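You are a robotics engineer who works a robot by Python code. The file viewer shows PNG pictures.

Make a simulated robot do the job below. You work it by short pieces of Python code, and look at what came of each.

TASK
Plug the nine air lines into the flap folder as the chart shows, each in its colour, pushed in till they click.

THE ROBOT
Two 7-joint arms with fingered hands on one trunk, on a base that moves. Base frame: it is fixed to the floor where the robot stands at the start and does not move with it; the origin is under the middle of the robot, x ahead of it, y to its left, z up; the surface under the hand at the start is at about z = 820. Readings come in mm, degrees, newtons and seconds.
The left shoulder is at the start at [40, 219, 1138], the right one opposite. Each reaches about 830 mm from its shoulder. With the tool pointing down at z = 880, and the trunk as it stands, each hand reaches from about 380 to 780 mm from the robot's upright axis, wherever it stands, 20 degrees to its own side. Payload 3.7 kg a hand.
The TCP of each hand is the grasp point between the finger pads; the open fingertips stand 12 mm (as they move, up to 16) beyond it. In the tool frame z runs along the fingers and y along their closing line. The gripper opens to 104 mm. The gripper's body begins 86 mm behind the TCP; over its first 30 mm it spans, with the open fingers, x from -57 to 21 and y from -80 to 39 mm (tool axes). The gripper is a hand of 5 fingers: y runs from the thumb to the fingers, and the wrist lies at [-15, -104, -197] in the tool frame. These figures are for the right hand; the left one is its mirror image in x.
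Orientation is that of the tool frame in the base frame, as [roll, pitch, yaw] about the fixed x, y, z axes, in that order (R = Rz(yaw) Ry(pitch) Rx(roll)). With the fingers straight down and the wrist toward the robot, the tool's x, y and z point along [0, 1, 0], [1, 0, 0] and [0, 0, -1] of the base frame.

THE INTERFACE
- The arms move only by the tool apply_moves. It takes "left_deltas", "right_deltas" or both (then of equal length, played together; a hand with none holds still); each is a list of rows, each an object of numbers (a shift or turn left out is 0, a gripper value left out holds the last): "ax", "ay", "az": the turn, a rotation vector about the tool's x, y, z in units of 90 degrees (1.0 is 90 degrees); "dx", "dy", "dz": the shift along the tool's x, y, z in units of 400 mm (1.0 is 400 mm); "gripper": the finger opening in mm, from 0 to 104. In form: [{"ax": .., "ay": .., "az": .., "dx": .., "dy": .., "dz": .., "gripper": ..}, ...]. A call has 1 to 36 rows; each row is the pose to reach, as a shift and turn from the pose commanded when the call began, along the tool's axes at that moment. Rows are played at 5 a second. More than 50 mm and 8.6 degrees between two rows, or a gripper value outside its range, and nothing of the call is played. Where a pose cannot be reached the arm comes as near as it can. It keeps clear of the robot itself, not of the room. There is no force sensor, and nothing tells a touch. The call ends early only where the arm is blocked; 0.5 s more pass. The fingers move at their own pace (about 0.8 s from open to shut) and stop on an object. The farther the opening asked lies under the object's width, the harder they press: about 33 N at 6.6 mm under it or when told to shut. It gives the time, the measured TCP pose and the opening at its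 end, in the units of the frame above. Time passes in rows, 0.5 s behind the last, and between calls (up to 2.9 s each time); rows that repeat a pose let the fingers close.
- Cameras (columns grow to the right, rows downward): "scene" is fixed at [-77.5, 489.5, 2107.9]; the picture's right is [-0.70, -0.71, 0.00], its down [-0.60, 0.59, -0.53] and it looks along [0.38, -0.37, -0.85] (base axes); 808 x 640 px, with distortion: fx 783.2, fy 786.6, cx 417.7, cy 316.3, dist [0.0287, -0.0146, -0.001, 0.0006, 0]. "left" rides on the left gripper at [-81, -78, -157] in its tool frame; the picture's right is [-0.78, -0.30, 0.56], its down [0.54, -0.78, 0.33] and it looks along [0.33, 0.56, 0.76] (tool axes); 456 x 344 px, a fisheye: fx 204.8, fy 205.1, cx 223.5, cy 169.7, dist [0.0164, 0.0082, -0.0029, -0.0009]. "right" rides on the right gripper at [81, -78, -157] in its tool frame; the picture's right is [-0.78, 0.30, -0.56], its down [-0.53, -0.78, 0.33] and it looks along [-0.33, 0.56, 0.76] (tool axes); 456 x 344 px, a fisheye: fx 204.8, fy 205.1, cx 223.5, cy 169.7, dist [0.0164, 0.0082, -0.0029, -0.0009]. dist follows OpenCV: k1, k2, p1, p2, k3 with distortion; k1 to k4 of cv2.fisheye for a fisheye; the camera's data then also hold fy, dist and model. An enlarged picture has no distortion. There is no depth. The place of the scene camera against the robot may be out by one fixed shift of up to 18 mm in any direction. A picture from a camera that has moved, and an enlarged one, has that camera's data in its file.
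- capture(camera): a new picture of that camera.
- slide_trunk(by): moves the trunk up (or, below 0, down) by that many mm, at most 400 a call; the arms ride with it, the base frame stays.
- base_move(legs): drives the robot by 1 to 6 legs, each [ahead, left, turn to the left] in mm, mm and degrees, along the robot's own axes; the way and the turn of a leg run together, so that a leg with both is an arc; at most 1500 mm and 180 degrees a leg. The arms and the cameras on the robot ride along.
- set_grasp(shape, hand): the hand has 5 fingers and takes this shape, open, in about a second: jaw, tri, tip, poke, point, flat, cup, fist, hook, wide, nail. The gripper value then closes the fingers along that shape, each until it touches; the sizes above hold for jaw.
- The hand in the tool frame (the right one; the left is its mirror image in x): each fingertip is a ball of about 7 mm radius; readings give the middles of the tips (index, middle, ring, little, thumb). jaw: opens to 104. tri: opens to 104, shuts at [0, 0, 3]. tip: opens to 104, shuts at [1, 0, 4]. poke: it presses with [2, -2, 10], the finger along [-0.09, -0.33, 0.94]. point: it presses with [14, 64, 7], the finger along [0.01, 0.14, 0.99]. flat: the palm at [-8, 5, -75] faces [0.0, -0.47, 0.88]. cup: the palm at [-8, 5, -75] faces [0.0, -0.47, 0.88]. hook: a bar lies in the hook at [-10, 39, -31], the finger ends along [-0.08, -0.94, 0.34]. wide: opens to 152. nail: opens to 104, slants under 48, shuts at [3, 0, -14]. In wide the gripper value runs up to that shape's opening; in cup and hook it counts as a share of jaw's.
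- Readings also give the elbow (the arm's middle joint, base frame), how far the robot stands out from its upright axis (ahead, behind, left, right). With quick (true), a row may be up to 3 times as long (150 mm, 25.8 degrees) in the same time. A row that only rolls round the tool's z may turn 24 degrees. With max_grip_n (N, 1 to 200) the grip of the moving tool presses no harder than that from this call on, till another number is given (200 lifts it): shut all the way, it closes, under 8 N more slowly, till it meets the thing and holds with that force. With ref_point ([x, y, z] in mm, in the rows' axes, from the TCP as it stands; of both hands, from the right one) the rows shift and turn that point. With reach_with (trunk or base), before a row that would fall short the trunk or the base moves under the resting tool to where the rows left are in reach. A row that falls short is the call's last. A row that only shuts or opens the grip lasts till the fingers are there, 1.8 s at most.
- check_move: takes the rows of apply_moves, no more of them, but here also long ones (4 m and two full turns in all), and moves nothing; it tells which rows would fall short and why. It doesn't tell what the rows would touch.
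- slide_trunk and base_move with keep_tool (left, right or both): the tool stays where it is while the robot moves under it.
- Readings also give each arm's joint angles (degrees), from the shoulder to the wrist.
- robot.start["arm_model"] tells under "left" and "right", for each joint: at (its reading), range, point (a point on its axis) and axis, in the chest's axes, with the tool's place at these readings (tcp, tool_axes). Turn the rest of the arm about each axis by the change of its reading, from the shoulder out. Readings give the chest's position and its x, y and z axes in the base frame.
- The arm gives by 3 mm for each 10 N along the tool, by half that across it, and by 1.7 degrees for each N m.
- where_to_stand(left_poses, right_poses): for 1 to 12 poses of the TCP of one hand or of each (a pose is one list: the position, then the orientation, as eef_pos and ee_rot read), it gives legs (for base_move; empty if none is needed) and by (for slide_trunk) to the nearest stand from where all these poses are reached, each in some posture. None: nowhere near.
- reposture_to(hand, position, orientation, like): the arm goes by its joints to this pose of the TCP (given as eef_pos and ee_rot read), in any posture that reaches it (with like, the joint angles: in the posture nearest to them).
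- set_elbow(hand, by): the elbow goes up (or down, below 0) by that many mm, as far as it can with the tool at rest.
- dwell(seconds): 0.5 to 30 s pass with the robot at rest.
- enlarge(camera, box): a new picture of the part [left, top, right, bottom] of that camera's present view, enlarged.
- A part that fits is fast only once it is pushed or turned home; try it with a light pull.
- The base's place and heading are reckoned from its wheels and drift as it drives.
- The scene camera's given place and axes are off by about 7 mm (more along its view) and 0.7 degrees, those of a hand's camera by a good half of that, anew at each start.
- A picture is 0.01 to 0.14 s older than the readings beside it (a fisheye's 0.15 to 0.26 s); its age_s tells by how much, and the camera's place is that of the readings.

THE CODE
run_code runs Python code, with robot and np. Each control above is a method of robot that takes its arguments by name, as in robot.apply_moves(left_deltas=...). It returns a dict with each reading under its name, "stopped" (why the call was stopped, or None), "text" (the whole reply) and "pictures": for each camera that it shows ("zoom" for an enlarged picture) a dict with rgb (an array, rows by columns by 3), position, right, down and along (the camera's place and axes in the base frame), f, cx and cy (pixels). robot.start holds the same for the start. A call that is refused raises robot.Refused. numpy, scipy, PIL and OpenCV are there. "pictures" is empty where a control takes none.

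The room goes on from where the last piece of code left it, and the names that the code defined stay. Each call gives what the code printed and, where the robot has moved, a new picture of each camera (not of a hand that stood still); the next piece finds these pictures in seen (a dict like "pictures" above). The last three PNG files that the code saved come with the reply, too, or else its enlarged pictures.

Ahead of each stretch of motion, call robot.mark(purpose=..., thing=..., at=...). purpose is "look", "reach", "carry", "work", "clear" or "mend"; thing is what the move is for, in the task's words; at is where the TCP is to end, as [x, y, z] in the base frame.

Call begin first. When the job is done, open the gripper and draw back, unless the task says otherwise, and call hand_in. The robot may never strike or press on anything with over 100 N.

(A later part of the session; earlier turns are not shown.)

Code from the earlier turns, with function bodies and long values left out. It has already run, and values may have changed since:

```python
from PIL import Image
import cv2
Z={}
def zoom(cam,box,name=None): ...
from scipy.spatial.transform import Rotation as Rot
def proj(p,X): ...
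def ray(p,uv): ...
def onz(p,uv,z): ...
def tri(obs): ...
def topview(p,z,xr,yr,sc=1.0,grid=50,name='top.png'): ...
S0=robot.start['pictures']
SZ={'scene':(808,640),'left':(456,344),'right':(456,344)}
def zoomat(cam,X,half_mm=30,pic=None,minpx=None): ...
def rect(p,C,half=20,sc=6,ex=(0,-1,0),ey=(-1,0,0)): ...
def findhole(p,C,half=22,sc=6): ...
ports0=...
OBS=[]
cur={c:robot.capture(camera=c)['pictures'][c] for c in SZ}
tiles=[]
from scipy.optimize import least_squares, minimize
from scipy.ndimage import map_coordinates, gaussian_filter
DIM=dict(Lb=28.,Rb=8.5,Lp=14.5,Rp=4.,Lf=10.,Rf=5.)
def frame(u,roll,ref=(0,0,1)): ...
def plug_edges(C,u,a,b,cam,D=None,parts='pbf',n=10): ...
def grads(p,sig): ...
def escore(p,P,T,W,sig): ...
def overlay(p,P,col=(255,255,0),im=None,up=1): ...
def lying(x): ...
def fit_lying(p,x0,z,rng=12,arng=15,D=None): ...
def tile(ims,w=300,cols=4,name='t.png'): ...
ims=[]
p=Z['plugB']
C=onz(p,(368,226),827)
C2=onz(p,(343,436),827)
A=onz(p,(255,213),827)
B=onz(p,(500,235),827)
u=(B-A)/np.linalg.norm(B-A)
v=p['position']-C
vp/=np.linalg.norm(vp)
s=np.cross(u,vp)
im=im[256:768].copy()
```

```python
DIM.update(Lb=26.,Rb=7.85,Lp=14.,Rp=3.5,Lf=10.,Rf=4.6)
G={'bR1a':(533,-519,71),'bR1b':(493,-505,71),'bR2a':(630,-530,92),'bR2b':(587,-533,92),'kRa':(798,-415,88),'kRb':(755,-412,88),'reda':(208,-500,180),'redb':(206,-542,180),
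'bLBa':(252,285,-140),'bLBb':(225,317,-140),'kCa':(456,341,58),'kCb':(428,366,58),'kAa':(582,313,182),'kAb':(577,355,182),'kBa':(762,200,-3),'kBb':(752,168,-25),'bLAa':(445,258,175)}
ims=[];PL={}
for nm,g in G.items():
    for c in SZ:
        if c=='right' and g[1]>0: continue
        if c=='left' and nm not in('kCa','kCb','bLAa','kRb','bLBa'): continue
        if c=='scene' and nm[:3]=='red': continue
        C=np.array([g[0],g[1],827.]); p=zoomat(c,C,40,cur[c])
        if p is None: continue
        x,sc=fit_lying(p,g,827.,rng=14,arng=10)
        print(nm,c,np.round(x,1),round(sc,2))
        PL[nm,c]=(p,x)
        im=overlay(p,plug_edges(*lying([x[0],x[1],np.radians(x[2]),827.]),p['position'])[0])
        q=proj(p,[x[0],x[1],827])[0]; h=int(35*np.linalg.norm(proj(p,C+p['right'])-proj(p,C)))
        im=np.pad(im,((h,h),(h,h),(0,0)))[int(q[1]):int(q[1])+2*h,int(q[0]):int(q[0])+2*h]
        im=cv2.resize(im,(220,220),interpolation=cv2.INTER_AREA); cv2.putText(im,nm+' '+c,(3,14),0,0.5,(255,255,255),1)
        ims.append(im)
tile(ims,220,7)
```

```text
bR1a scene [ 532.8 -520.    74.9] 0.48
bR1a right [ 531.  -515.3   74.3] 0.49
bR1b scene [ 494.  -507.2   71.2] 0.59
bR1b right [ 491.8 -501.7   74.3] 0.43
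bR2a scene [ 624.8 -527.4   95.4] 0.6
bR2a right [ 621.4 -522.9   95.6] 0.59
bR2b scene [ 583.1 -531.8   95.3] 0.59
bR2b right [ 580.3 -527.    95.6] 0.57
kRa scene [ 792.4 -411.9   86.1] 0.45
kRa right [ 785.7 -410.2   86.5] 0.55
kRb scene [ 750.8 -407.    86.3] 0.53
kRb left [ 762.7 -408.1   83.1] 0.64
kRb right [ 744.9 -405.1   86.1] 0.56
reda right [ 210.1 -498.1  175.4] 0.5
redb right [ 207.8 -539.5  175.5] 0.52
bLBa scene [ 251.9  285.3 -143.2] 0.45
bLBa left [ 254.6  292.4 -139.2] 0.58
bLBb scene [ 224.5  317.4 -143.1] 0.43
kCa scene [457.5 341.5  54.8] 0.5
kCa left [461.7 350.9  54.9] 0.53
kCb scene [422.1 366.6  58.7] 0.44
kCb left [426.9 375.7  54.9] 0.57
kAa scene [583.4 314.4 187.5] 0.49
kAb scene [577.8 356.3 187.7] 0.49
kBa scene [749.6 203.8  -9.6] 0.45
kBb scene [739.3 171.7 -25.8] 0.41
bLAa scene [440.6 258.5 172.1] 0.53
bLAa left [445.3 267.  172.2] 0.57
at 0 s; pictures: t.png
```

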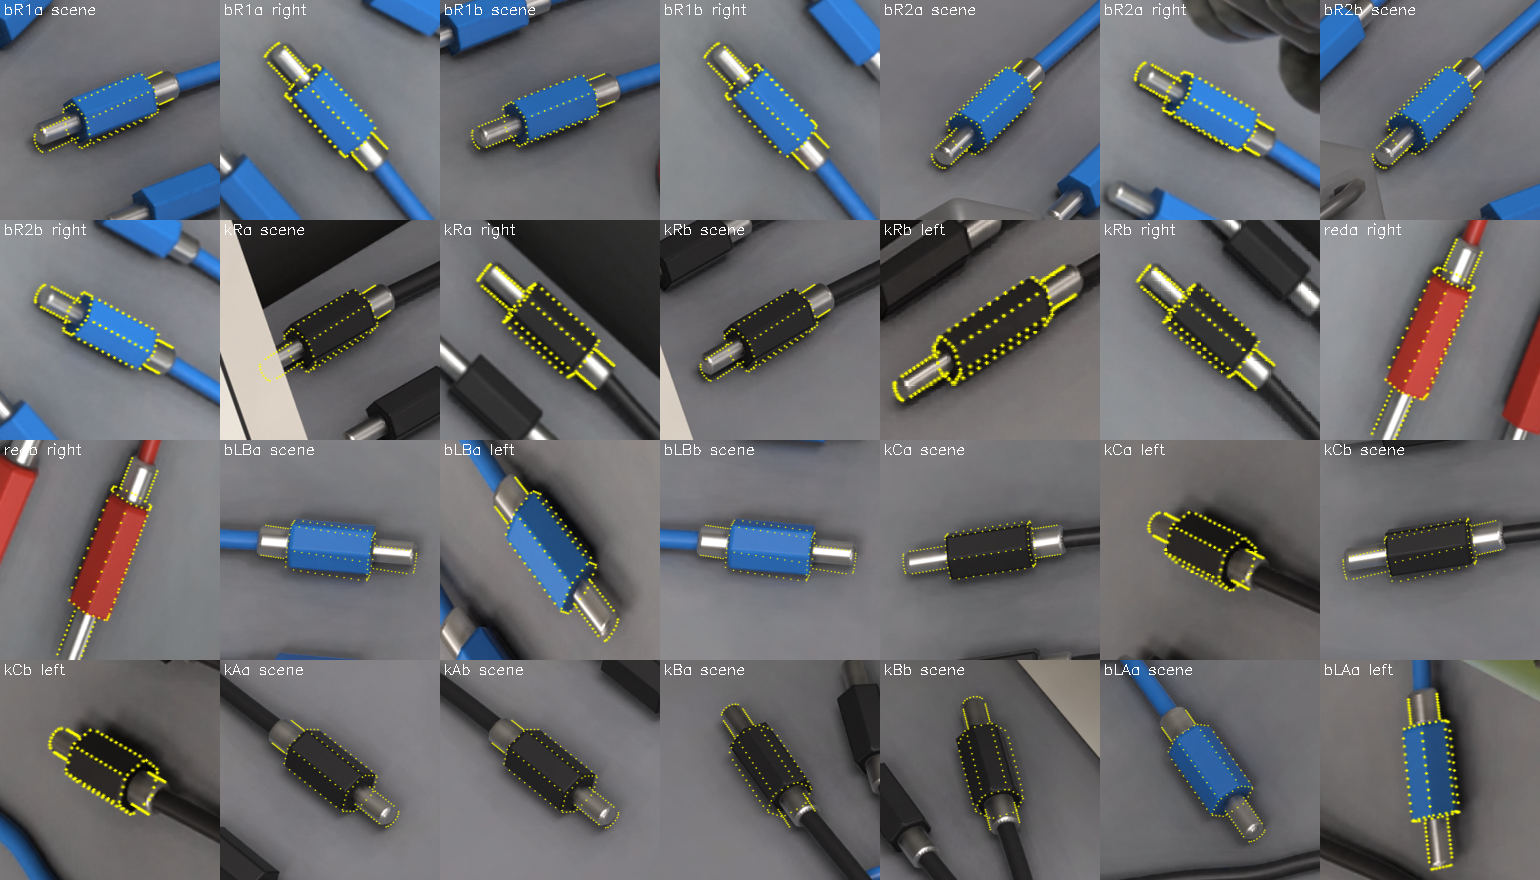

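```python
def escore_batch(p,P,T,W,offs,sig):
    n=len(P); uv0=proj(p,P); t=proj(p,P+0.1*T)-uv0; t/=np.linalg.norm(t,axis=1)[:,None]+1e-12
    uv=proj(p,(P[None]+offs[:,None]).reshape(-1,3)); tt=np.tile(t,(len(offs),1)); g2=0
    for gx,gy in grads(p,sig):
        g=map_coordinates(gx,uv[:,::-1].T,order=1)*-tt[:,1]+map_coordinates(gy,uv[:,::-1].T,order=1)*tt[:,0]; g2=g2+g*g
    return (np.tanh(np.sqrt(g2)/0.8).reshape(-1,n)*W).sum(1)/W.sum()
def fit_lying(p,x0,z,rng=8,arng=10,roll=0):
    C=np.array([x0[0],x0[1],z]); ppm=np.linalg.norm(proj(p,C+p['right'])-proj(p,C)); x=np.array(x0,float)
    for r_,st,ar,ast,s in[(rng,0.75,arng,2.5,0.45),(1.5,0.25,5,1,0.2),(0.3,0.075,1,0.25,0.2)]:
        g=np.arange(-r_,r_+1e-6,st); offs=np.array([[a,b,0] for a in g for b in g]); best=(-1,)
        for da in np.arange(-ar,ar+1e-6,ast):
            y=np.radians(x[2]+da)
            sc=escore_batch(p,*plug_edges(np.array([x[0],x[1],z]),*frame([np.cos(y),np.sin(y),0],roll),p['position']),offs,round(max(s*ppm,0.9),1))
            i=sc.argmax()
            if sc[i]>best[0]: best=(sc[i],x+[offs[i,0],offs[i,1],da])
        x=best[1]
    return x,best[0]
for (nm,c),(p,x) in list(PL.items()):
    x,sc=fit_lying(p,x,827.,3,7.5); PL[nm,c]=(p,x); print(nm,c,np.round(x,1),round(sc,2))
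def strip(p): return {a:b for a,b in p.items() if isinstance(a,str) and a!='rgb'}
LOBS=[dict(lm=nm,cam=c,p=strip(p),uv=proj(p,[x[0],x[1],827])[0],t=0) for (nm,c),(p,x) in PL.items() if sum(k[0]==nm for k in PL)>1]
# free structure of ports in board frame
```

```text
bR1a scene [ 533.8 -520.7   71.2] 0.75
bR1a right [ 531.6 -515.9   71. ] 0.73
bR1b scene [ 493.9 -507.2   71.2] 0.71
bR1b right [ 492.5 -502.4   71.1] 0.62
bR2a scene [ 624.8 -527.4   95.4] 0.72
bR2a right [ 621.3 -522.9   95.6] 0.77
bR2b scene [ 583.1 -531.8   95.3] 0.7
bR2b right [ 580.3 -527.1   95.6] 0.73
kRa scene [ 793.4 -412.2   83.1] 0.63
kRa right [ 786.9 -410.2   83. ] 0.79
kRb scene [ 751.8 -408.    83. ] 0.74
kRb left [ 762.8 -408.1   83.3] 0.81
kRb right [ 746.  -405.2   83.1] 0.78
reda right [ 210.2 -498.1  175.4] 0.64
redb right [ 207.8 -539.5  175.7] 0.63
bLBa scene [ 252.6  284.3 -139.4] 0.72
bLBa left [ 254.6  292.4 -139.2] 0.73
bLBb scene [ 225.2  316.5 -139.3] 0.69
kCa scene [457.5 341.5  54.8] 0.63
kCa left [461.7 350.9  54.9] 0.68
kCb scene [423.2 365.9  54.7] 0.63
kCb left [426.9 375.8  54.6] 0.74
kAa scene [583.1 314.3 187.5] 0.61
kAb scene [577.7 356.2 187.7] 0.58
kBa scene [749.6 203.8  -9.6] 0.52
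kBb scene [739.3 171.6 -25.8] 0.49
bLAa scene [440.7 258.5 172.1] 0.67
bLAa left [445.2 267.  172.2] 0.76
at 0 s; pictures: none, as the robot has not moved
```

```python
CAL={c:np.zeros(6) for c in SZ}
EP={0:np.zeros(3)}; EPOCH=0; EPC={0:np.zeros(2)}
def axes(p): return np.array([p['right'],p['down'],p['along']]).T
def epT(e,v=None):
    v=EP[e] if v is None else v
    R=Rot.from_euler('z',v[2],degrees=True).as_matrix(); c=np.array([*EPC[e],0.])
    return R,c-R@c+np.array([v[0],v[1],0])
def corr(p,cam,cal=None,ep=None,nz=None):
    cal=CAL[cam] if cal is None else cal
    A=axes(p); q=dict(p); pos=p['position']+A@cal[:3]; A=A@Rot.from_rotvec(cal[3:],degrees=True).as_matrix()
    if nz is not None: pos=pos+nz[:3]; A=Rot.from_rotvec(nz[3:],degrees=True).as_matrix()@A
    if cam!='scene' and ep is not None:
        pos=ep[0]@pos+ep[1]; A=ep[0]@A
    q.update(position=pos,right=A[:,0],down=A[:,1],along=A[:,2]); return q
pn=list(ports0); lms=sorted({o['lm'] for o in LOBS})
def res0(x,show=False):
    cal={c:x[6*i:6*i+6] for i,c in enumerate(SZ)}; k=18
    zv,zc,zt=x[k:k+3]; k+=3
    P={n:np.array([*x[k+2*i:k+2*i+2],zc if n[0] in'KLMN' else zv]) for i,n in enumerate(pn)}; k+=2*len(pn)
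    L={n:np.array([*x[k+2*i:k+2*i+2],zt]) for i,n in enumerate(lms)}
    r=[]
    for o in OBS+LOBS:
        X=P[o['port']] if 'port' in o else L[o['lm']]
        q=corr(o['p'],o['cam'],cal[o['cam']]); d=X-q['position']; e=np.cross(d,ray(q,o['uv']))
        r+=list(e/(0.15 if 'port' in o else 0.4))
        if show: print(o.get('port',o.get('lm')),o['cam'],round(np.linalg.norm(e),2),end=' | ')
    for c in SZ: r+=list(cal[c]/([8,8,10,.6,.6,.6] if c=='scene' else [2.5,2.5,2.5,.3,.3,.3]))
    r+=list((P['N2'][:2]-ports0['N2'])/100)
    if show: return P,L,cal
    return np.array(r)
x0=np.r_[np.zeros(18),881,881,827,np.ravel([ports0[n] for n in pn]),np.ravel([G[n][:2] for n in lms])]
sol=least_squares(res0,x0); P0,L0,cal=res0(sol.x,True); print()
cov=np.linalg.inv(sol.jac.T@sol.jac); print('sd',np.sqrt(np.diag(cov))[:23].round(2))
for c in cal: print(c,cal[c].round(2)); CAL[c]=cal[c].copy()
d=P0['4A']-P0['1A']; yaw=np.degrees(np.arctan2(d[0],-d[1])); print('yaw',yaw)
Rb=Rot.from_euler('z',yaw,degrees=True).as_matrix()
for n in pn: print(n,P0[n].round(1),(Rb.T@(P0[n]-P0['1A'])).round(2))
for n in lms: print(n,L0[n].round(1))
```

```text
AIR scene 0.04 | AIR left 0.03 | AIR right 0.07 | P scene 0.02 | P left 0.01 | P right 0.02 | 1A scene 0.03 | 1A left 0.02 | 1A right 0.03 | 2A scene 0.04 | 2A left 0.03 | 2A right 0.07 | 3A scene 0.03 | 3A left 0.04 | 3A right 0.02 | 4A scene 0.06 | 4A left 0.05 | 4A right 0.05 | 1B scene 0.02 | 1B left 0.01 | 1B right 0.03 | 2B scene 0.06 | 2B left 0.06 | 2B right 0.02 | 3B scene 0.02 | 3B left 0.06 | 3B right 0.07 | 4B scene 0.03 | 4B left 0.01 | 4B right 0.02 | K1 scene 0.02 | K1 left 0.02 | K2 scene 0.03 | K2 left 0.03 | L1 scene 0.04 | L1 left 0.04 | L2 scene 0.02 | L2 left 0.02 | M1 scene 0.04 | M1 left 0.05 | M1 right 0.07 | M2 left 0.02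 | M2 right 0.02 | N1 scene 0.08 | N1 left 0.14 | N1 right 0.07 | bR1a scene 0.05 | bR1a right 0.05 | bR1b scene 0.04 | bR1b right 0.03 | bR2a scene 0.06 | bR2a right 0.05 | bR2b scene 0.05 | bR2b right 0.04 | kRa scene 0.19 | kRa right 0.17 | kRb scene 0.23 | kRb left 0.13 | kRb right 0.16 | bLBa scene 0.02 | bLBa left 0.02 | kCa scene 0.07 | kCa left 0.1 | kCb scene 0.03 | kCb left 0.04 | bLAa scene 0.15 | bLAa left 0.17 | 
sd [3.61 2.86 8.54 0.07 0.12 0.16 1.81 1.78 1.79 0.12 0.1  0.14 1.85 1.89
 1.83 0.13 0.09 0.15 3.57 3.56 3.96 2.26 2.48]
scene [-0.34  9.8   1.84  0.39 -0.12  0.04]
left [ 2.94  1.31  3.54 -0.02  0.25  0.03]
right [ 3.24 -2.03 -3.81  0.21  0.21 -0.  ]
yaw -4.994687976653283
AIR [465.5  30.6 881.3] [-40.17 157.95   0.  ]
P [480.6 -84.9 881.3] [-15.08  44.26   0.  ]
1A [ 491.8 -130.3  881.3] [0. 0. 0.]
2A [ 485.5 -202.4  881.3] [ 1.000e-02 -7.243e+01  0.000e+00]
3A [ 479.2 -274.5  881.3] [ 1.0000e-02 -1.4481e+02  0.0000e+00]
4A [ 472.8 -346.7  881.3] [  -0.   -217.24    0.  ]
1B [ 436.7 -125.5  881.3] [-5.531e+01  1.000e-02  0.000e+00]
2B [ 430.4 -197.6  881.3] [-55.31 -72.39   0.  ]
3B [ 424.  -269.7  881.3] [ -55.31 -144.77    0.  ]
4B [ 417.8 -341.9  881.3] [ -55.28 -217.22    0.  ]
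K1 [334.4  31.9 881.2] [-1.709e+02  1.479e+02 -5.000e-02]
K2 [224.2  41.5 881.2] [-2.8151e+02  1.4787e+02 -5.0000e-02]
L1 [323.8 -88.3 881.2] [-1.7097e+02  2.7210e+01 -5.0000e-02]
L2 [213.7 -78.6 881.2] [-2.8153e+02  2.7230e+01 -5.0000e-02]
M1 [ 313.3 -208.5  881.2] [-1.7098e+02 -9.3490e+01 -5.0000e-02]
M2 [ 203.3 -198.8  881.2] [-2.8143e+02 -9.3350e+01 -5.0000e-02]
N1 [ 302.9 -328.7  881.2] [-1.7088e+02 -2.1415e+02 -5.0000e-02]
N2 [ 190.  -318.   881.2] [-2.8426e+02 -2.1328e+02 -5.0000e-02]
bLAa [443.3 260.4 826.4]
bLBa [255.1 286.2 826.4]
bR1a [ 538.1 -520.1  826.4]
bR1b [ 498.1 -506.3  826.4]
bR2a [ 629.6 -527.3  826.4]
bR2b [ 587.7 -531.5  826.4]
kCa [459.9 343.2 826.4]
kCb [425.5 367.6 826.4]
kRa [ 798.9 -412.5  826.4]
kRb [ 757.  -407.7  826.4]
at 0 s; pictures: none, as the robot has not moved
```

```python
PB={'AIR':(-40,157),'P':(-15,44)}
for i in range(4):
    PB[f'{i+1}A']=(0,-72*i); PB[f'{i+1}B']=(-55,-72*i); PB['KLMN'[i]+'1']=(-170,147-120*i); PB['KLMN'[i]+'2']=(-280,147-120*i)
def portpos(n,b):
    return Rot.from_euler('z',b[3],degrees=True).apply([*PB[n],0])+b[:3]
def res1(x):
    cal={c:x[6*i:6*i+6] for i,c in enumerate(SZ)}; b=x[18:22]; zt=x[22]
    L={n:np.array([*x[23+2*i:25+2*i],zt]) for i,n in enumerate(lms)}; r=[]
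    for o in OBS+LOBS:
        X=portpos(o['port'],b) if 'port' in o else L[o['lm']]
        q=corr(o['p'],o['cam'],cal[o['cam']]); r+=list(np.cross(X-q['position'],ray(q,o['uv']))/(0.15 if 'port' in o else 0.4))
    for c in SZ: r+=list(cal[c]/([8,8,10,.6,.6,.6] if c=='scene' else [2.5,2.5,2.5,.3,.3,.3]))
    return np.array(r)
sol=least_squares(res1,np.r_[np.zeros(18),492,-130,881,-5,827,np.ravel([G[n][:2] for n in lms])])
print(sol.cost,sol.x[:23].round(2),np.sqrt(np.diag(np.linalg.inv(sol.jac.T@sol.jac)))[:23].round(2))
for i,c in enumerate(SZ): CAL[c]=sol.x[6*i:6*i+6].copy()
BOARD=sol.x[18:22].copy(); ZP=sol.x[22]
PLUG={}
for (nm,c),(p,x) in PL.items():
    X=onz(corr(p,c),proj(p,[x[0],x[1],827])[0],ZP); PLUG.setdefault(nm,[]).append([X[0],X[1],x[2]])
PLUG={k:np.mean(v,0) for k,v in PLUG.items()}
for k,v in PLUG.items(): print(k,v.round(1))
AM=robot.start['arm_model']
def rotm(a,t):
    K=np.array([[0,-a[2],a[1]],[a[2],0,-a[0]],[-a[1],a[0],0]]); return np.eye(3)+np.sin(t)*K+(1-np.cos(t))*K@K
ARM={}
for h in AM:
    m=AM[h]; ax=np.array(m['axis']); ax/=np.linalg.norm(ax,axis=1)[:,None]
    ARM[h]=dict(at=np.array(m['at']),rg=np.array(m['range']),pt=np.array(m['point']),ax=ax,tcp=np.array(m['tcp']),R=Rot.from_matrix(np.array(m['tool_axes']).T).as_matrix())
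def fk(h,q,full=False):
    m=ARM[h]; R=np.eye(3); t=np.zeros(3); pts=[];axs=[]
    for i in range(7):
        pts.append(R@m['pt'][i]+t); axs.append(R@m['ax'][i])
        Ri=rotm(m['ax'][i],np.radians(q[i]-m['at'][i])); t=t+R@(m['pt'][i]-Ri@m['pt'][i]); R=R@Ri
    p=R@m['tcp']+t
    return (p,R@m['R'],np.array(pts),np.array(axs)) if full else (p,R@m['R'])
for h in ARM:
    p,R,pts,axs=fk(h,ARM[h]['at'],True); print(h,((pts-p)@R).round(0),(axs@R).round(2)[-3:])
    p,R,pts,axs=fk(h,[0,0,0,0,0,0,0],True); print(p.round(0),R.round(2),pts.round(0),axs.round(2))
# chart corners
sc=corr(S0['scene'],'scene'); lc=corr(S0['left'],'left'); rc=corr(S0['right'],'right')
print('chart TR',tri([(sc,(408,98)),(lc,(286,2))]),'TL',tri([(sc,(211,208)),(lc,(135,113))]))
print('BL',onz(sc,(281,346),821),'backL',onz(sc,(231,285),821),'BR',onz(lc,(347,120),821),onz(rc,(140,129),821),'backR',onz(rc,(180,92),821))
print('table',[onz(sc,u,821).round(0) for u in[(49,367),(580,48),(340,638),(440,552),(226,638)]])
```

```text
11.505487365638722 [ 8.3000e-01  8.2300e+00  7.8100e+00  3.7000e-01 -1.2000e-01  4.0000e-02
  3.2300e+00  1.1400e+00  3.3300e+00 -5.0000e-02  2.8000e-01  5.0000e-02
  2.7700e+00 -2.4100e+00 -4.2200e+00  2.0000e-01  2.0000e-01 -1.0000e-02
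  4.9060e+02 -1.3057e+02  8.8348e+02 -5.0100e+00  8.2885e+02] [3.13 2.07 1.88 0.04 0.11 0.16 1.75 1.76 1.74 0.11 0.08 0.14 1.74 1.78
 1.76 0.11 0.08 0.14 1.76 1.84 1.74 0.19 1.79]
bR1a [ 536.6 -518.2   71.1]
bR1b [ 496.9 -504.6   71.1]
bR2a [ 627.6 -525.4   95.5]
bR2b [ 586.  -529.5   95.5]
kRa [ 795.9 -411.2   83. ]
kRb [ 754.2 -406.4   83.2]
reda [ 211.7 -499.9  175.4]
redb [ 209.4 -541.6  175.7]
bLBa [ 255.3  283.7 -139.3]
bLBb [ 228.   315.5 -139.3]
kCa [458.9 340.2  54.8]
kCb [424.7 364.6  54.6]
kAa [584.1 313.2 187.5]
kAb [578.7 354.9 187.7]
kBa [750.5 203.2  -9.6]
kBb [740.3 171.2 -25.8]
bLAa [442.4 257.9 172.1]
left [[ 177. -384.  -15.]
 [ 246. -384.  -15.]
 [ 264. -293.  -36.]
 [ 288.  -79.  -93.]
 [ 200.  -74. -131.]
 [  15. -105. -197.]
 [  15.  -71. -153.]] [[ 0.93  0.15  0.33]
 [-0.08 -0.8   0.6 ]
 [ 0.   -0.6  -0.8 ]]
[   4.  205. -830.] [[ 0.   0.8 -0.6]
 [ 1.  -0.  -0. ]
 [-0.  -0.6 -0.8]] [[  38.  153.    0.]
 [  38.  221.    0.]
 [  39.  221.  -95.]
 [  59.  221. -317.]
 [  39.  220. -411.]
 [  39.  220. -610.]
 [  39.  220. -665.]] [[ 0. -1.  0.]
 [ 1. -0.  0.]
 [-0.  0.  1.]
 [-0. -1.  0.]
 [-0.  0.  1.]
 [-0. -1.  0.]
 [-0.  0.  1.]]
right [[ 244. -351.  -42.]
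 [ 176. -351.  -42.]
 [  85. -333.  -22.]
 [-129. -277.   11.]
 [-104. -215.  -57.]
 [ -15. -105. -197.]
 [ -15.  -71. -153.]] [[ 0.45  0.55 -0.7 ]
 [-0.89  0.37 -0.28]
 [ 0.    0.6   0.8 ]]
[   4. -203. -829.] [[ 0.   0.8 -0.6]
 [ 1.  -0.  -0. ]
 [-0.  -0.6 -0.8]] [[  38. -148.    1.]
 [  38. -217.    1.]
 [  38. -217.  -94.]
 [  59. -218. -316.]
 [  39. -218. -410.]
 [  39. -218. -609.]
 [  39. -218. -664.]] [[ 0. -1.  0.]
 [-1.  0. -0.]
 [ 0. -0. -1.]
 [-0. -1.  0.]
 [ 0. -0. -1.]
 [-0. -1.  0.]
 [ 0. -0. -1.]]
chart TR (array([ 736.95682255, -284.1830644 , 1083.39740378]), array([1., 1.])) TL (array([ 774.8671599 ,  136.75452439, 1089.50577064]), array([0.1, 0.1]))
BL [636.60662177 151.12122566 821.        ] backL [814.6902951  133.02077573 821.        ] BR [ 588.12163228 -265.21556529  821.        ] [ 591.55808237 -261.78192826  821.        ] backR [ 779.69587252 -283.70368517  821.        ]
table [array([903., 484., 821.]), array([ 777., -908.,  821.]), array([172., 413., 821.]), array([156., 212., 821.]), array([294., 537., 821.])]
at 0 s; pictures: none, as the robot has not moved
```

```python
robot.mark(purpose='reach',thing='air line plugs',at=[392,-396,1094])
r=robot.set_grasp(shape='tip',hand='right')
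r=robot.set_grasp(shape='tip',hand='left')
print(r['text'])
ST=r
p1=robot.enlarge(camera='scene',box=[540,60,700,200])['pictures']['zoom']
p2=robot.enlarge(camera='right',box=[170,110,340,300])['pictures']['zoom']
p3=robot.enlarge(camera='scene',box=[370,170,540,300])['pictures']['zoom']
```

```text
time: 1.8
left_eef_pos: [425.2, -28.4, 1121.8]
left_ee_rot: [-179.9, -0.1, 90.2]
left_finger_gap: 103.5
left_shape: tip
left_fingertips: [[0.1, 58.7, 3.0], [9.1, -4.2, -42.2], [25.0, -7.4, -50.8], [35.9, -8.6, -55.7], [-0.3, -59.0, 1.9]]
left_joint angles: [103.0, 11.1, -68.1, 104.5, 70.0, -111.1, 85.1]
left_elbow: [344.2, 261.8, 1215.2]
right_eef_pos: [392.2, -396.8, 1094.6]
right_ee_rot: [-179.9, -0.1, 90.0]
right_finger_gap: 103.7
right_shape: tip
right_fingertips: [[0.1, 57.7, 2.1], [-9.0, -4.1, -46.9], [-24.6, -7.5, -55.3], [-35.8, -9.0, -62.2], [-0.3, -60.0, 2.0]]
right_joint angles: [41.7, 73.6, 1.7, 118.1, 78.4, -103.2, 27.2]
right_elbow: [116.2, -522.4, 1086.5]
trunk travel left (down, up): [-375.0, 96.0]
robot x, y, heading: [0.6, -1.3, -0.0]
stands out: [493.0, 360.0, 321.0, 599.0]
chest position: [2.9, -0.7, 1137.5]
chest axes: [[1.0, 0.0, -0.0014], [0.0, 1.0, 0.002], [0.0014, -0.002, 1.0]]
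at 2 s; pictures: scene, 102_zoom.png, 103_zoom.png, 104_zoom.png
```

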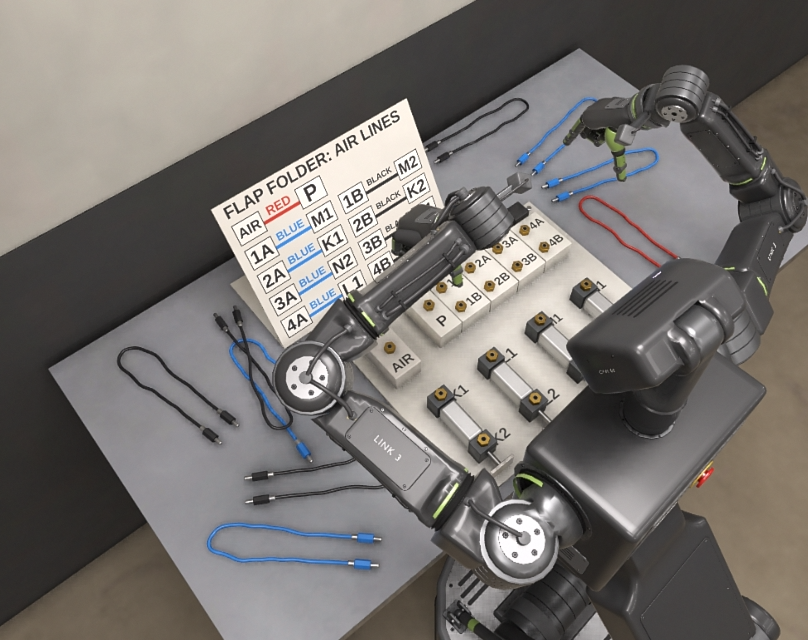

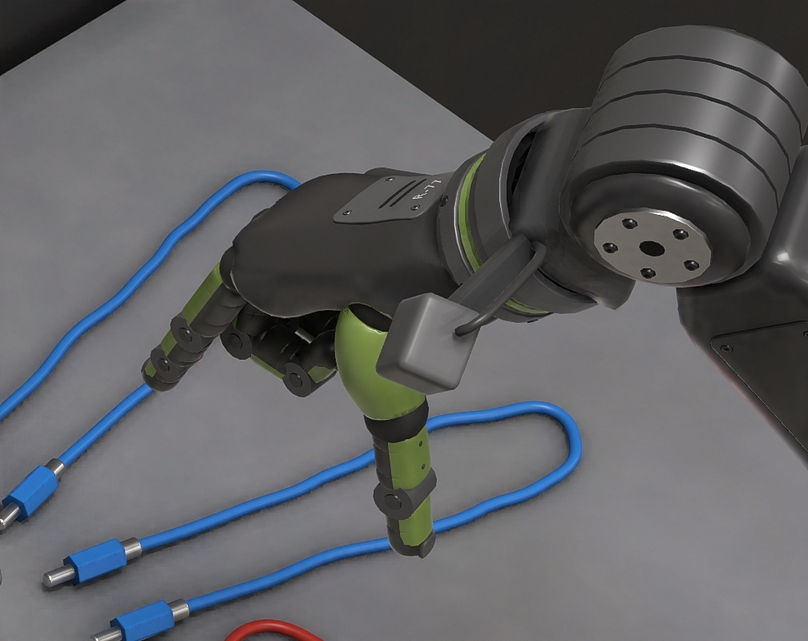

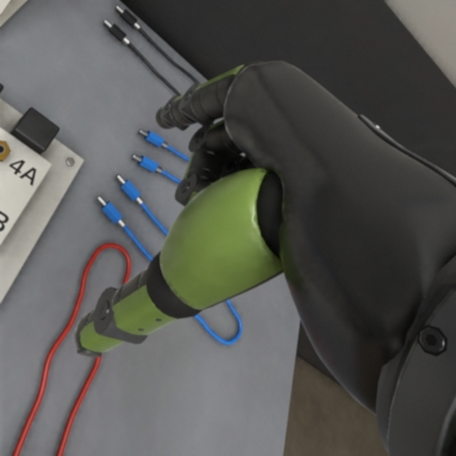

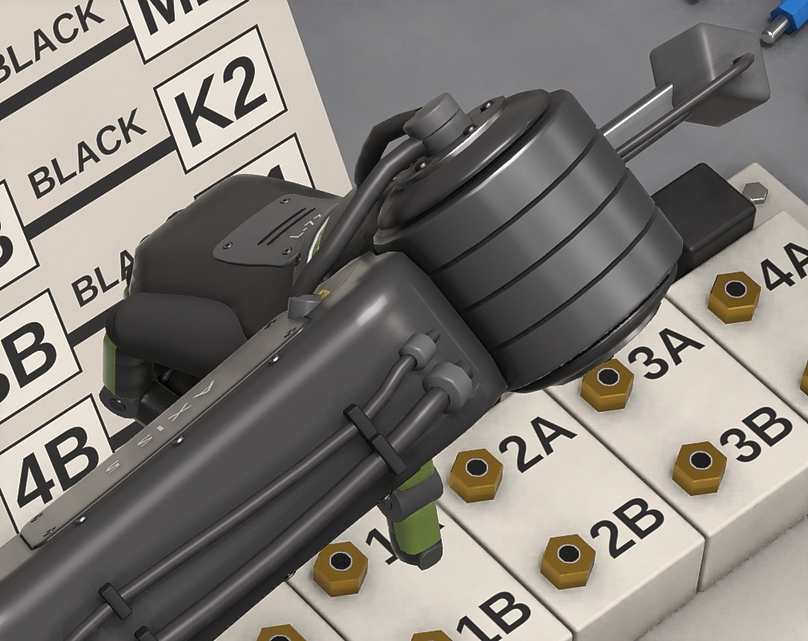

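```python
SG={'left':1,'right':-1}
GEO={}
for h in ARM:
    p,R,pts,axs=fk(h,np.zeros(7),True); GEO[h]=dict(S=pts[1],R0=R,wt=R.T@(pts[5]-p))
def Ry(t): 
    t=np.asarray(t,float); c,s=np.cos(t),np.sin(t); o=np.zeros_like(t); return np.stack([np.stack([c,o,s],-1),np.stack([o,o+1,o],-1),np.stack([-s,o,c],-1)],-2)
def Rz(t):
    t=np.asarray(t,float); c,s=np.cos(t),np.sin(t); o=np.zeros_like(t); return np.stack([np.stack([c,-s,o],-1),np.stack([s,c,o],-1),np.stack([o,o,o+1],-1)],-2)
UE=np.array([20.5,0,-317.]); EW=np.array([-20.5,0,-293.]); PSI=np.radians(np.arange(0,360,4))
def ik_all(h,p,R,base=(0,0,0),cz=1137.5):
    """all solutions: q (n,7), elbow (n,3 world), margin (n)"""
    g=GEO[h]; s=SG[h]; Rb=Rz(np.radians(base[2])); c=np.array([base[0],base[1],0])+Rb@[2.5,0,cz]
    pc=Rb.T@(np.array(p)-c); Rc=Rb.T@R; W=pc+Rc@g['wt']; d=W-g['S']; L=np.linalg.norm(d)
    a,b=np.linalg.norm(UE),np.linalg.norm(EW); cq=(L*L-a*a-b*b)/(2*a*b)
    if abs(cq)>1: return None
    q4=np.arccos(cq)+np.arctan2(20.5,317)+np.arctan2(20.5,293); R4=Ry(-q4); w0=UE+R4@EW
    n=d/L; w=w0/L; ax=np.cross(w,n); R0=Rot.from_rotvec(ax/np.linalg.norm(ax)*np.arccos(np.clip(w@n,-1,1))).as_matrix()
    Rs=Rot.from_rotvec(PSI[:,None]*n).as_matrix()@R0
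    e=Rot.from_matrix(Rs).as_euler('YXZ',degrees=True)
    Rw=np.transpose(Rs@R4,(0,2,1))@(Rc@g['R0'].T)
    f=Rot.from_matrix(Rw).as_euler('ZYZ',degrees=True)
    wrap=lambda x:(x+180)%360-180; Q=[];E=[]
    for e2 in(e,np.stack([e[:,0]+180,180-e[:,1],e[:,2]+180],-1)):
        for f2 in(f,np.stack([f[:,0]+180,-f[:,1],f[:,2]+180],-1)):
            Q.append(wrap(np.stack([-e2[:,0],s*e2[:,1],s*e2[:,2],np.full(len(e),np.degrees(q4)),s*f2[:,0],-f2[:,1],s*f2[:,2]],-1))); E.append(g['S']+Rs@UE)
    Q=np.vstack(Q);E=np.vstack(E); rg=ARM[h]['rg']
    m=np.minimum(Q-rg[:,0],rg[:,1]-Q); m[:,3]=np.minimum(rg[3,1]-Q[:,3],Q[:,3]-12); m=m.min(1)
    # rough clearance to the own torso and to the table
    for t in(0,0.5,1):
        X=E*(1-t)+W*t; dd=np.linalg.norm(np.maximum(np.abs(X[:,:2])-[115,150],0),axis=1)-55
        m=np.minimum(m,dd/2)
    Ew=E@Rb.T+c; m=np.minimum(m,(Ew[:,2]-930)/2)
    return Q,Ew,m
def ik_best(h,p,R,base=(0,0,0),cz=1137.5,sg=None):
    r=ik_all(h,p,R,base,cz)
    if r is None: return -99,None,None
    Q,E,m=r
    if sg: m=np.where(Q[:,5]*sg>0,m,-99)
    i=m.argmax(); return m[i],Q[i],E[i]
def hv(a): return np.array([np.cos(np.radians(a)),np.sin(np.radians(a)),0.])
DOWN=np.array([0,0,-1.])
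def ori(h,opt,P,D,al):
    a=np.radians(al); k=(1 if opt=='A' else -1)*(1 if h=='right' else -1)
    z=np.sin(a)*P+np.cos(a)*D; x=k*(np.cos(a)*P-np.sin(a)*D); return np.array([x,np.cross(z,x),z]).T
def rpy(R): return Rot.from_matrix(R).as_euler('xyz',degrees=True)
def pose(h,r=None):
    r=r or ST; return np.array(r[h+'_eef_pos']),Rot.from_euler('xyz',r[h+'_ee_rot'],degrees=True).as_matrix()
Q,E,m=ik_all('right',*pose('right')); i=np.abs(Q-ST['right_joint angles']).sum(1).argmin(); print(Q[i].round(0),E[i].round(0),m[i])
Q,E,m=ik_all('left',*pose('left')); i=np.abs(Q-ST['left_joint angles']).sum(1).argmin(); print(Q[i].round(0),E[i].round(0),m[i])
bases=[(0,0,0),(-100,0,-5),(-100,-150,-5),(-200,-130,-5),(-60,150,-5),(-120,-350,-5)]
print(bases)
for nm,v in PLUG.items():
    s=nm.ljust(5)
    for h in('left','right'):
        for opt,al in(('A',38),('B',45)):
            s+=f' | {h[0]}{opt} '+' '.join('%3d'%max(ik_best(h,[v[0],v[1],ZP],ori(h,opt,hv(v[2]),DOWN,al),b)[0],-9) for b in bases)
    print(s)
for b in[(0,0,0),(-100,0,-5),(-100,-150,-5),(-200,-130,-5)]:
  print(b,'hand azimuth from TCP: 60..300 step 30')
  for n in['AIR','1A','4A','2B','K1','K2','L2','M1','M2','N1','N2']:
    s=n.ljust(4)
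    for h in('left','right'):
        for opt,al in(('A',38),('B',45)):
            s+=f' | {h[0]}{opt} '+' '.join('%2d'%max(ik_best(h,portpos(n,BOARD)+[0,0,20],ori(h,opt,DOWN,-hv(a),al),b)[0],-9) for a in range(60,301,30))
    print(s)
```

```text
-9  -9  -9  -9 | lB  -9  -9  -9  -9  -9  -9 | rA  49  20  60   3  -9  56 | rB  -9  -9  -9  -9  -9  -9
bR2a  | lA  -9  -9  -9  -9  -9  -9 | lB  -9  -9  -9  -9  -9  -9 | rA  -9  -9  -9  -9  -9  -9 | rB  -9  -9  -9  -9  -9  -9
bR2b  | lA  -9  -9  -9  -9  -9  -9 | lB  -9  -9  -9  -9  -9  -9 | rA  -9  -9  -9  -9  -9  -9 | rB  -9  -9  -9  -9  -9  -9
kRa   | lA  -9  -9  -9  -9  -9  -9 | lB  -9  -9  -9  -9  -9  -9 | rA  -9  -9  -9  -9  -9  -9 | rB  -9  -9  -9  -9  -9  -9
kRb   | lA  -9  -9  -9  -9  -9  -9 | lB  -9  -9  -9  -9  -9  -9 | rA  -9  -9  -9  -9  -9  -9 | rB  -9  -9  -9  -9  -9  -9
reda  | lA  -9  -9  -9  -9  -9  29 | lB  -9  -9  -9  -9  -9  -9 | rA  17   6  26   9  -9  41 | rB  13  12  10   7  29  11
redb  | lA  -9  -9  -9  -9  -9  22 | lB  -9  -9  -9  -9  -9  -9 | rA  13  -9  23  -9  -9  40 | rB  19  17  10   8  35  11
bLBa  | lA  31  43  35  28  23  -9 | lB  15  10  23  -9  20  -9 | rA  -9  -9  -9  -9  -9  -9 | rB  -9  -9  -9  -9  -9  -9
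bLBb  | lA  32  44  30  25  21  -9 | lB  13  10  28   4  21  -9 | rA  -9  -9  -9  -9  -9  -9 | rB  -9  -9  -9  -9  -9  -9
kCa   | lA  14  14  20  -9  11  -9 | lB  17  33  47  62  25  32 | rA  -9  -9  -9  -9   8  -9 | rB  -4  -9  -9  -9  13  -9
kCb   | lA  13  14  20  12  12  -9 | lB  13  28  44  63  17  32 | rA  -9  -9  -9  -9   4  -9 | rB  -4  -9  -9  -9  14  -9
kAa   | lA  -9  -9  -9  -9  -9  -9 | lB  -9  -9  -9  -9  -9  -9 | rA  -9  -9  -9  -9  -9  -9 | rB  -9  -9  -9  -9  -9  -9
kAb   | lA  -9  -9  -9  -9  -9  -9 | lB  -9  -9  -9  -9  -9  -9 | rA  -9  -9  -9  -9  -9  -9 | rB  -9  -9  -9  -9  -9  -9
kBa   | lA  24  -9  -9  -9  -9  -9 | lB  -9  -9  -9  -9  -9  -9 | rA  -9  -9  -9  -9  -9  -9 | rB  -9  -9  -9  -9  -9  -9
kBb   | lA  39  -9  -9  -9  -9  -9 | lB  -9  -9  -9  -9  -9  -9 | rA  -9  -9  -9  -9  -9  -9 | rB  -9  -9  -9  -9  -9  -9
bLAa  | lA  16  -9  -9  -9  -1  -9 | lB   7  -9  -9  -9  -9  -9 | rA  -9  -9  -9  -9  -9  -9 | rB  -9  -9  -9  -9  -9  -9
(0, 0, 0) hand azimuth from TCP: 60..300 step 30
AIR  | lA -6 30 51 29 16 18 18  9  0 | lB 43 23 15 20 13  5 -4 -9 -9 | rA -7  2 14 26 20 31 53 33 -9 | rB -9 -9 -9 -2  7 19 20 25 44
1A   | lA -9 17 39 43 35 19  1 -9 -9 | lB 42 41 28 10 -5 -9 -9 -9 -9 | rA 11 16 21 14 19 37 48 17 -9 | rB -9 -9  5 13 15 14 15 29 49
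4A   | lA -9 -9 -3  4 -5 -9 -9 -9 -9 | lB  3  2 -9 -9 -9 -9 -9 -9 -9 | rA 12 18 13 16 33 52 20 -9 -9 | rB -7  4  8 10 12 13 26 48 36
2B   | lA -9 17 33 33 22  5 -9 -9 -9 | lB 35 31 16  0 -9 -9 -9 -9 -9 | rA 10 13  7  0  9 28 45 20  1 | rB  1  5  9 12 11  1  5 21 43
K1   | lA 25 41 20  2 -6 -8 -1  3  1 | lB 14 -1 -5 -9  4  2  3  5 13 | rA -5 -2 -1 -8  0  5 22 43 27 | rB  6 -2 -5 -3  0 -9 -2  1 15
K2   | lA 32 16  0 -9 -9 -9 -9 -9  0 | lB -6 -9 -9 -9 -9 -9  5 13 27 | rA -9 -9 -9 -9 -9 -9  2 20 39 | rB 17  3 -4 -9 -9 -9 -9 -9 -3
L2   | lA 38 22  3 -9 -9 -9 -9 -9 -9 | lB -1 -9 -9 -9 -9 -9 -9 -3 10 | rA  3 -9 -9 -9 -9 -9 -1 14 27 | rB 28 19  9 -9 -9 -9 -9 -9 -6
M1   | lA  8 26 34 25 -2 -5 -9 -9 -9 | lB 31 18 -9 -9 -9 -9 -9 -9 -9 | rA 12  4 -9 -9 -8  8 26 29 15 | rB 15 14 14 11 -6 -9 -9  3 21
M2   | lA 17 29 18 -9 -9 -9 -9 -9 -9 | lB  7 -9 -9 -9 -9 -9 -9 -9 -9 | rA  6 -9 -9 -9 -9 -6  6 17 23 | rB 24 22 12 -9 -9 -9 -9 -9  3
N1   | lA -9  4 12  7 -6 -9 -9 -9 -9 | lB 12  3 -9 -9 -9 -9 -9 -9 -9 | rA  4 -7 -9 -9  7 25 39 16 14 | rB  9 10  8 -1 -9 -9  1 19 37
N2   | lA -7  8 10 -9 -9 -9 -9 -9 -9 | lB  2 -9 -9 -9 -9 -9 -9 -9 -9 | rA -8 -9 -9 -9  0 13 24 30 22 | rB 15 11 -2 -9 -9 -9 -4 10 22
(-100, 0, -5) hand azimuth from TCP: 60..300 step 30
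AIR  | lA -9 -9 50 48 33 33 26 15 -9 | lB 53 41 31 22 18  7 -9 -9 -9 | rA -9 -8 14 31 45 47 34 -9 -9 | rB -9 -9 -9 -9  6 21 41 48 41
1A   | lA -9 -9 31 43 38 24  4 -9 -9 | lB 38 43 34 17 -6 -9 -9 -9 -9 | rA -9 20 35 40 46 62 16 -9 -9 | rB -9 -9 -9 11 22 28 42 59 37
4A   | lA -9 -9 -9  0 -6 -9 -9 -9 -9 | lB -9  1 -9 -9 -9 -9 -9 -9 -9 | rA 20 29 38 40 58 40 -9 -9 -9 | rB -9 -9 10 19 21 37 50 50 -9
2B   | lA -9 -9 31 36 28 12 -9 -9 -9 | lB 35 35 23  5 -9 -9 -9 -9 -9 | rA 13 20 31 24 34 55 32 -9 -9 | rB -9 -9  6 15 19 24 28 47 48
K1   | lA 11 37 38 18  6 10 18 11  5 | lB 31 13  5 14 14  8  3 -4 -9 | rA -9  0  9 24 19 29 50 35 -7 | rB -9 -9 -9 -6  3 15 19 23 42
K2   | lA 28 33 14 -2 -9 -9 -4  5  5 | lB  8 -7 -9 -9  3  6  8 12 17 | rA -9 -6 -9 -9  2  8 25 46 26 | rB  0 -9 -9 -8 -5 -9 -5  4 18
L2   | lA 34 38 17  3 -3 -9 -4 -7 -9 | lB 11  1 -9 -9 -4 -7 -8 -4  8 | rA  4  4 -9 -9 -9  2 21 40 23 | rB 14  9  6  5 -5 -9 -9 -2 14
M1   | lA -9 26 38 36 24  7 -9 -9 -9 | lB 40 33 15  0 -9 -9 -9 -9 -9 | rA 12 13  7  1 10 29 43 19  0 | rB  0  6 11 14 12  1  6 22 44
M2   | lA 19 35 29 19 -3 -9 -9 -9 -9 | lB 24 15 -9 -9 -9 -9 -9 -9 -9 | rA 13  7 -9 -9 -7  8 26 30 16 | rB 15 13 15 14 -5 -9 -9  3 21
N1   | lA -9 -3 16 15  2 -9 -9 -9 -9 | lB 18 12 -3 -9 -9 -9 -9 -9 -9 | rA 11 12  2  6 22 43 28  6 -4 | rB  3  6  9 10  5  3 15 36 40
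N2   | lA -9 13 19 12 -2 -9 -9 -9 -9 | lB 18  8 -7 -9 -9 -9 -9 -9 -9 | rA  7 -5 -9 -9  6 24 33 14  9 | rB 11 11 11  0 -9 -9  0 18 36
(-100, -150, -5) hand azimuth from TCP: 60..300 step 30
AIR  | lA -9 -9 35 53 32 24 29 18 12 | lB 48 45 27 24 18 12  5 -9 -9 | rA -9 -9 -9  3 19 23  2 -9 -9 | rB -9 -9 -9 -9 -9 -3 15 24 17
1A   | lA -9 -9 44 56 39 39 28 14 -9 | lB 52 48 37 23 19  4 -9 -9 -9 | rA -9 -9 14 32 44 45 19 -9 -9 | rB -9 -9 -9 -9  7 22 41 47 37
4A   | lA -9 -9 23 34 27 12 -9 -9 -9 | lB 30 33 23  5 -9 -9 -9 -9 -9 | rA 14 23 36 34 44 62 20 -9 -9 | rB -9 -9 -1 15 22 32 38 58 39
2B   | lA -9 21 54 43 31 36 18  5 -9 | lB 57 37 31 24 10 -3 -9 -9 -9 | rA -9 10 24 32 33 49 48 -9 -9 | rB -9 -9 -9  2 14 23 30 42 52
K1   | lA  5 24 45 23  6 -1  6 12 10 | lB 38 17  1  0 10 12 11  6  3 | rA -9 -9 -9  5 21 31 29 12 -9 | rB -9 -9 -9 -9 -9  0 16 29 32
K2   | lA 16 31 22  5 -9 -9 -9  5 11 | lB 17  0 -9 -9 -5 12 15 14 16 | rA -9 -9 -9 -8 -1 26 33 23  3 | rB -9 -9 -9 -9 -9 -9 -9 21 33
L2   | lA 27 31 13 -4 -9 -9 -9  7  8 | lB  7 -9 -9 -9 -3 10 11 15 19 | rA -9 -9 -9 -9 -1  8 24 45 26 | rB -4 -9 -9 -9 -8 -9 -9  5 18
M1   | lA 16 45 36 18 12 20  8  0 -6 | lB 29 14 13 13  4 -2 -9 -9 -9 | rA  2  7 16  9  8 22 43 33  7 | rB -9 -5  0  5 11 13  7 16 35
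M2   | lA 34 33 13 -1 -9 -9 -9 -4 -5 | lB  7 -3 -9 -9 -3 -3 -2  2 14 | rA  0  1 -9 -9 -9  0 18 37 26 | rB 15  6  3  2 -9 -9 -9 -4 12
N1   | lA  5 33 44 30 28 11 -3 -9 -9 | lB 38 27 16  1 -9 -9 -9 -9 -9 | rA 12 14  7  0  7 24 46 24  4 | rB  2  6 11 14 12  0  2 18 39
N2   | lA 25 40 23 12 -9 -9 -9 -9 -9 | lB 18  8 -9 -9 -9 -9 -9 -9 -9 | rA 13  8 -9 -9 -9  4 21 34 19 | rB 16 15 16 14 -9 -9 -9 -1 16
(-200, -130, -5) hand azimuth from TCP: 60..300 step 30
AIR  | lA -9 -9 -9 47 57 48 40 28 -9 | lB -1 59 51 35 25 16 -9 -9 -9 | rA -9 -9 -9 -3 12 -9 -9 -9 -9 | rB -9 -9 -9 -9 -9 -9  9 12 -9
1A   | lA -9 -9 -9 39 51 41 22 -9 -9 | lB -9 51 49 31 13 -9 -9 -9 -9 | rA -9 -9  5 26 35 11 -9 -9 -9 | rB -9 -9 -9 -9 -9 21 34 33 -9
4A   | lA -9 -9 -9  4 15 -6 -9 -9 -9 | lB -9 17 11 -9 -9 -9 -9 -9 -9 | rA -9 25 45 59 57 10 -9 -9 -9 | rB -9 -9 -9 10 29 43 63 35 -9
2B   | lA -9 -9 12 48 46 34 15 -9 -9 | lB 36 50 42 24  6 -9 -9 -9 -9 | rA -9  4 27 43 53 49 -9 -9 -9 | rB -9 -9 -9 -9 18 30 51 52 15
K1   | lA -9  6 42 44 25 18 25 16 11 | lB 47 36 20 18 16 12  5 -9 -9 | rA -9 -9 -9  8 23 29 20 -9 -9 | rB -9 -9 -9 -9 -9  2 19 29 26
K2   | lA  7 25 42 21  3 -3  5 11  9 | lB 35 14  0 -1 11 12 10  6  5 | rA -9 -9 -9  6 23 33 32 16 -9 | rB -9 -9 -9 -9 -9  0 17 31 34
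L2   | lA 14 38 34 14  2  4 16 11  7 | lB 27  8  0  8 15 10  7  2  2 | rA -9 -4  6 22 17 26 46 37  3 | rB -9 -9 -9 -9  0 11 18 21 38
M1   | lA -9 26 52 41 31 32 14  0 -9 | lB 55 35 30 20  6 -9 -9 -9 -9 | rA  2 13 26 26 28 45 48  7 -9 | rB -9 -9 -8  6 18 20 25 38 51
M2   | lA 18 46 35 17 11 20  7  0 -8 | lB 28 13 13 11  2 -4 -9 -9 -9 | rA  3  8 16  7  6 20 41 33  9 | rB -5 -2  1  6 11 10  4 14 33
N1   | lA -9 -9 34 37 28 12 -7 -9 -9 | lB 37 36 23  5 -9 -9 -9 -9 -9 | rA 13 19 25 19 28 48 36 -2 -9 | rB -9 -9  7 15 17 19 23 40 46
N2   | lA  6 32 42 30 26  9 -5 -9 -9 | lB 38 27 15  0 -9 -9 -9 -9 -9 | rA 12 13  5 -2  5 23 45 23  6 | rB  4  7 12 14 10 -1  1 17 38
at 2 s; pictures: none, as the robot has not moved
```

```python
p=zoom('scene',[400,330,808,640],'body')
q=corr(p,'scene'); im=p['rgb'].copy()
def drawpts(im,q,pts,col,closed=True):
    uv=proj(q,pts).astype(np.int32); cv2.polylines(im,[uv],closed,col,1,cv2.LINE_AA)
drawpts(im,q,[[100,120,1200],[100,-120,1200],[-100,-120,1200],[-100,120,1200]],(255,255,0))
drawpts(im,q,[[100,120,1000],[100,-120,1000],[-100,-120,1000],[-100,120,1000]],(0,255,255))
drawpts(im,q,[[100,100,820],[100,-100,820],[-100,-100,820],[-100,100,820]],(255,0,255))
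drawpts(im,q,[[321*np.cos(t),321*np.sin(t),200] for t in np.linspace(0,6.28,60)],(0,255,0))
Image.fromarray(im).save('t.png')
r=robot.where_to_stand(left_poses=[[584,313,829,*rpy(ori('left','A',hv(187.5),DOWN,38))]]); print(r['text'])
r=robot.where_to_stand(right_poses=[[754,-406,829,*rpy(ori('right','A',hv(83),DOWN,38))]]); print(r['text'])
r=robot.where_to_stand(right_poses=[[796,-411,829,*rpy(ori('right','A',hv(83),DOWN,38))]]); print(r['text'])
r=robot.where_to_stand(right_poses=[[628,-525,829,*rpy(ori('right','A',hv(95),DOWN,38))]]); print(r['text'])
```

```text
legs: [[150.0, 150.0, 0.0], [0.0, 0.0, -15.0]]
by: 0.0
legs: [[75.0, -150.0, 0.0], [0.0, 0.0, 30.0]]
by: 0.0
legs: [[75.0, -225.0, 0.0], [0.0, 0.0, 30.0]]
by: 0.0
legs: [[75.0, -300.0, 0.0]]
by: 0.0
at 2 s; pictures: scene, t.png
```

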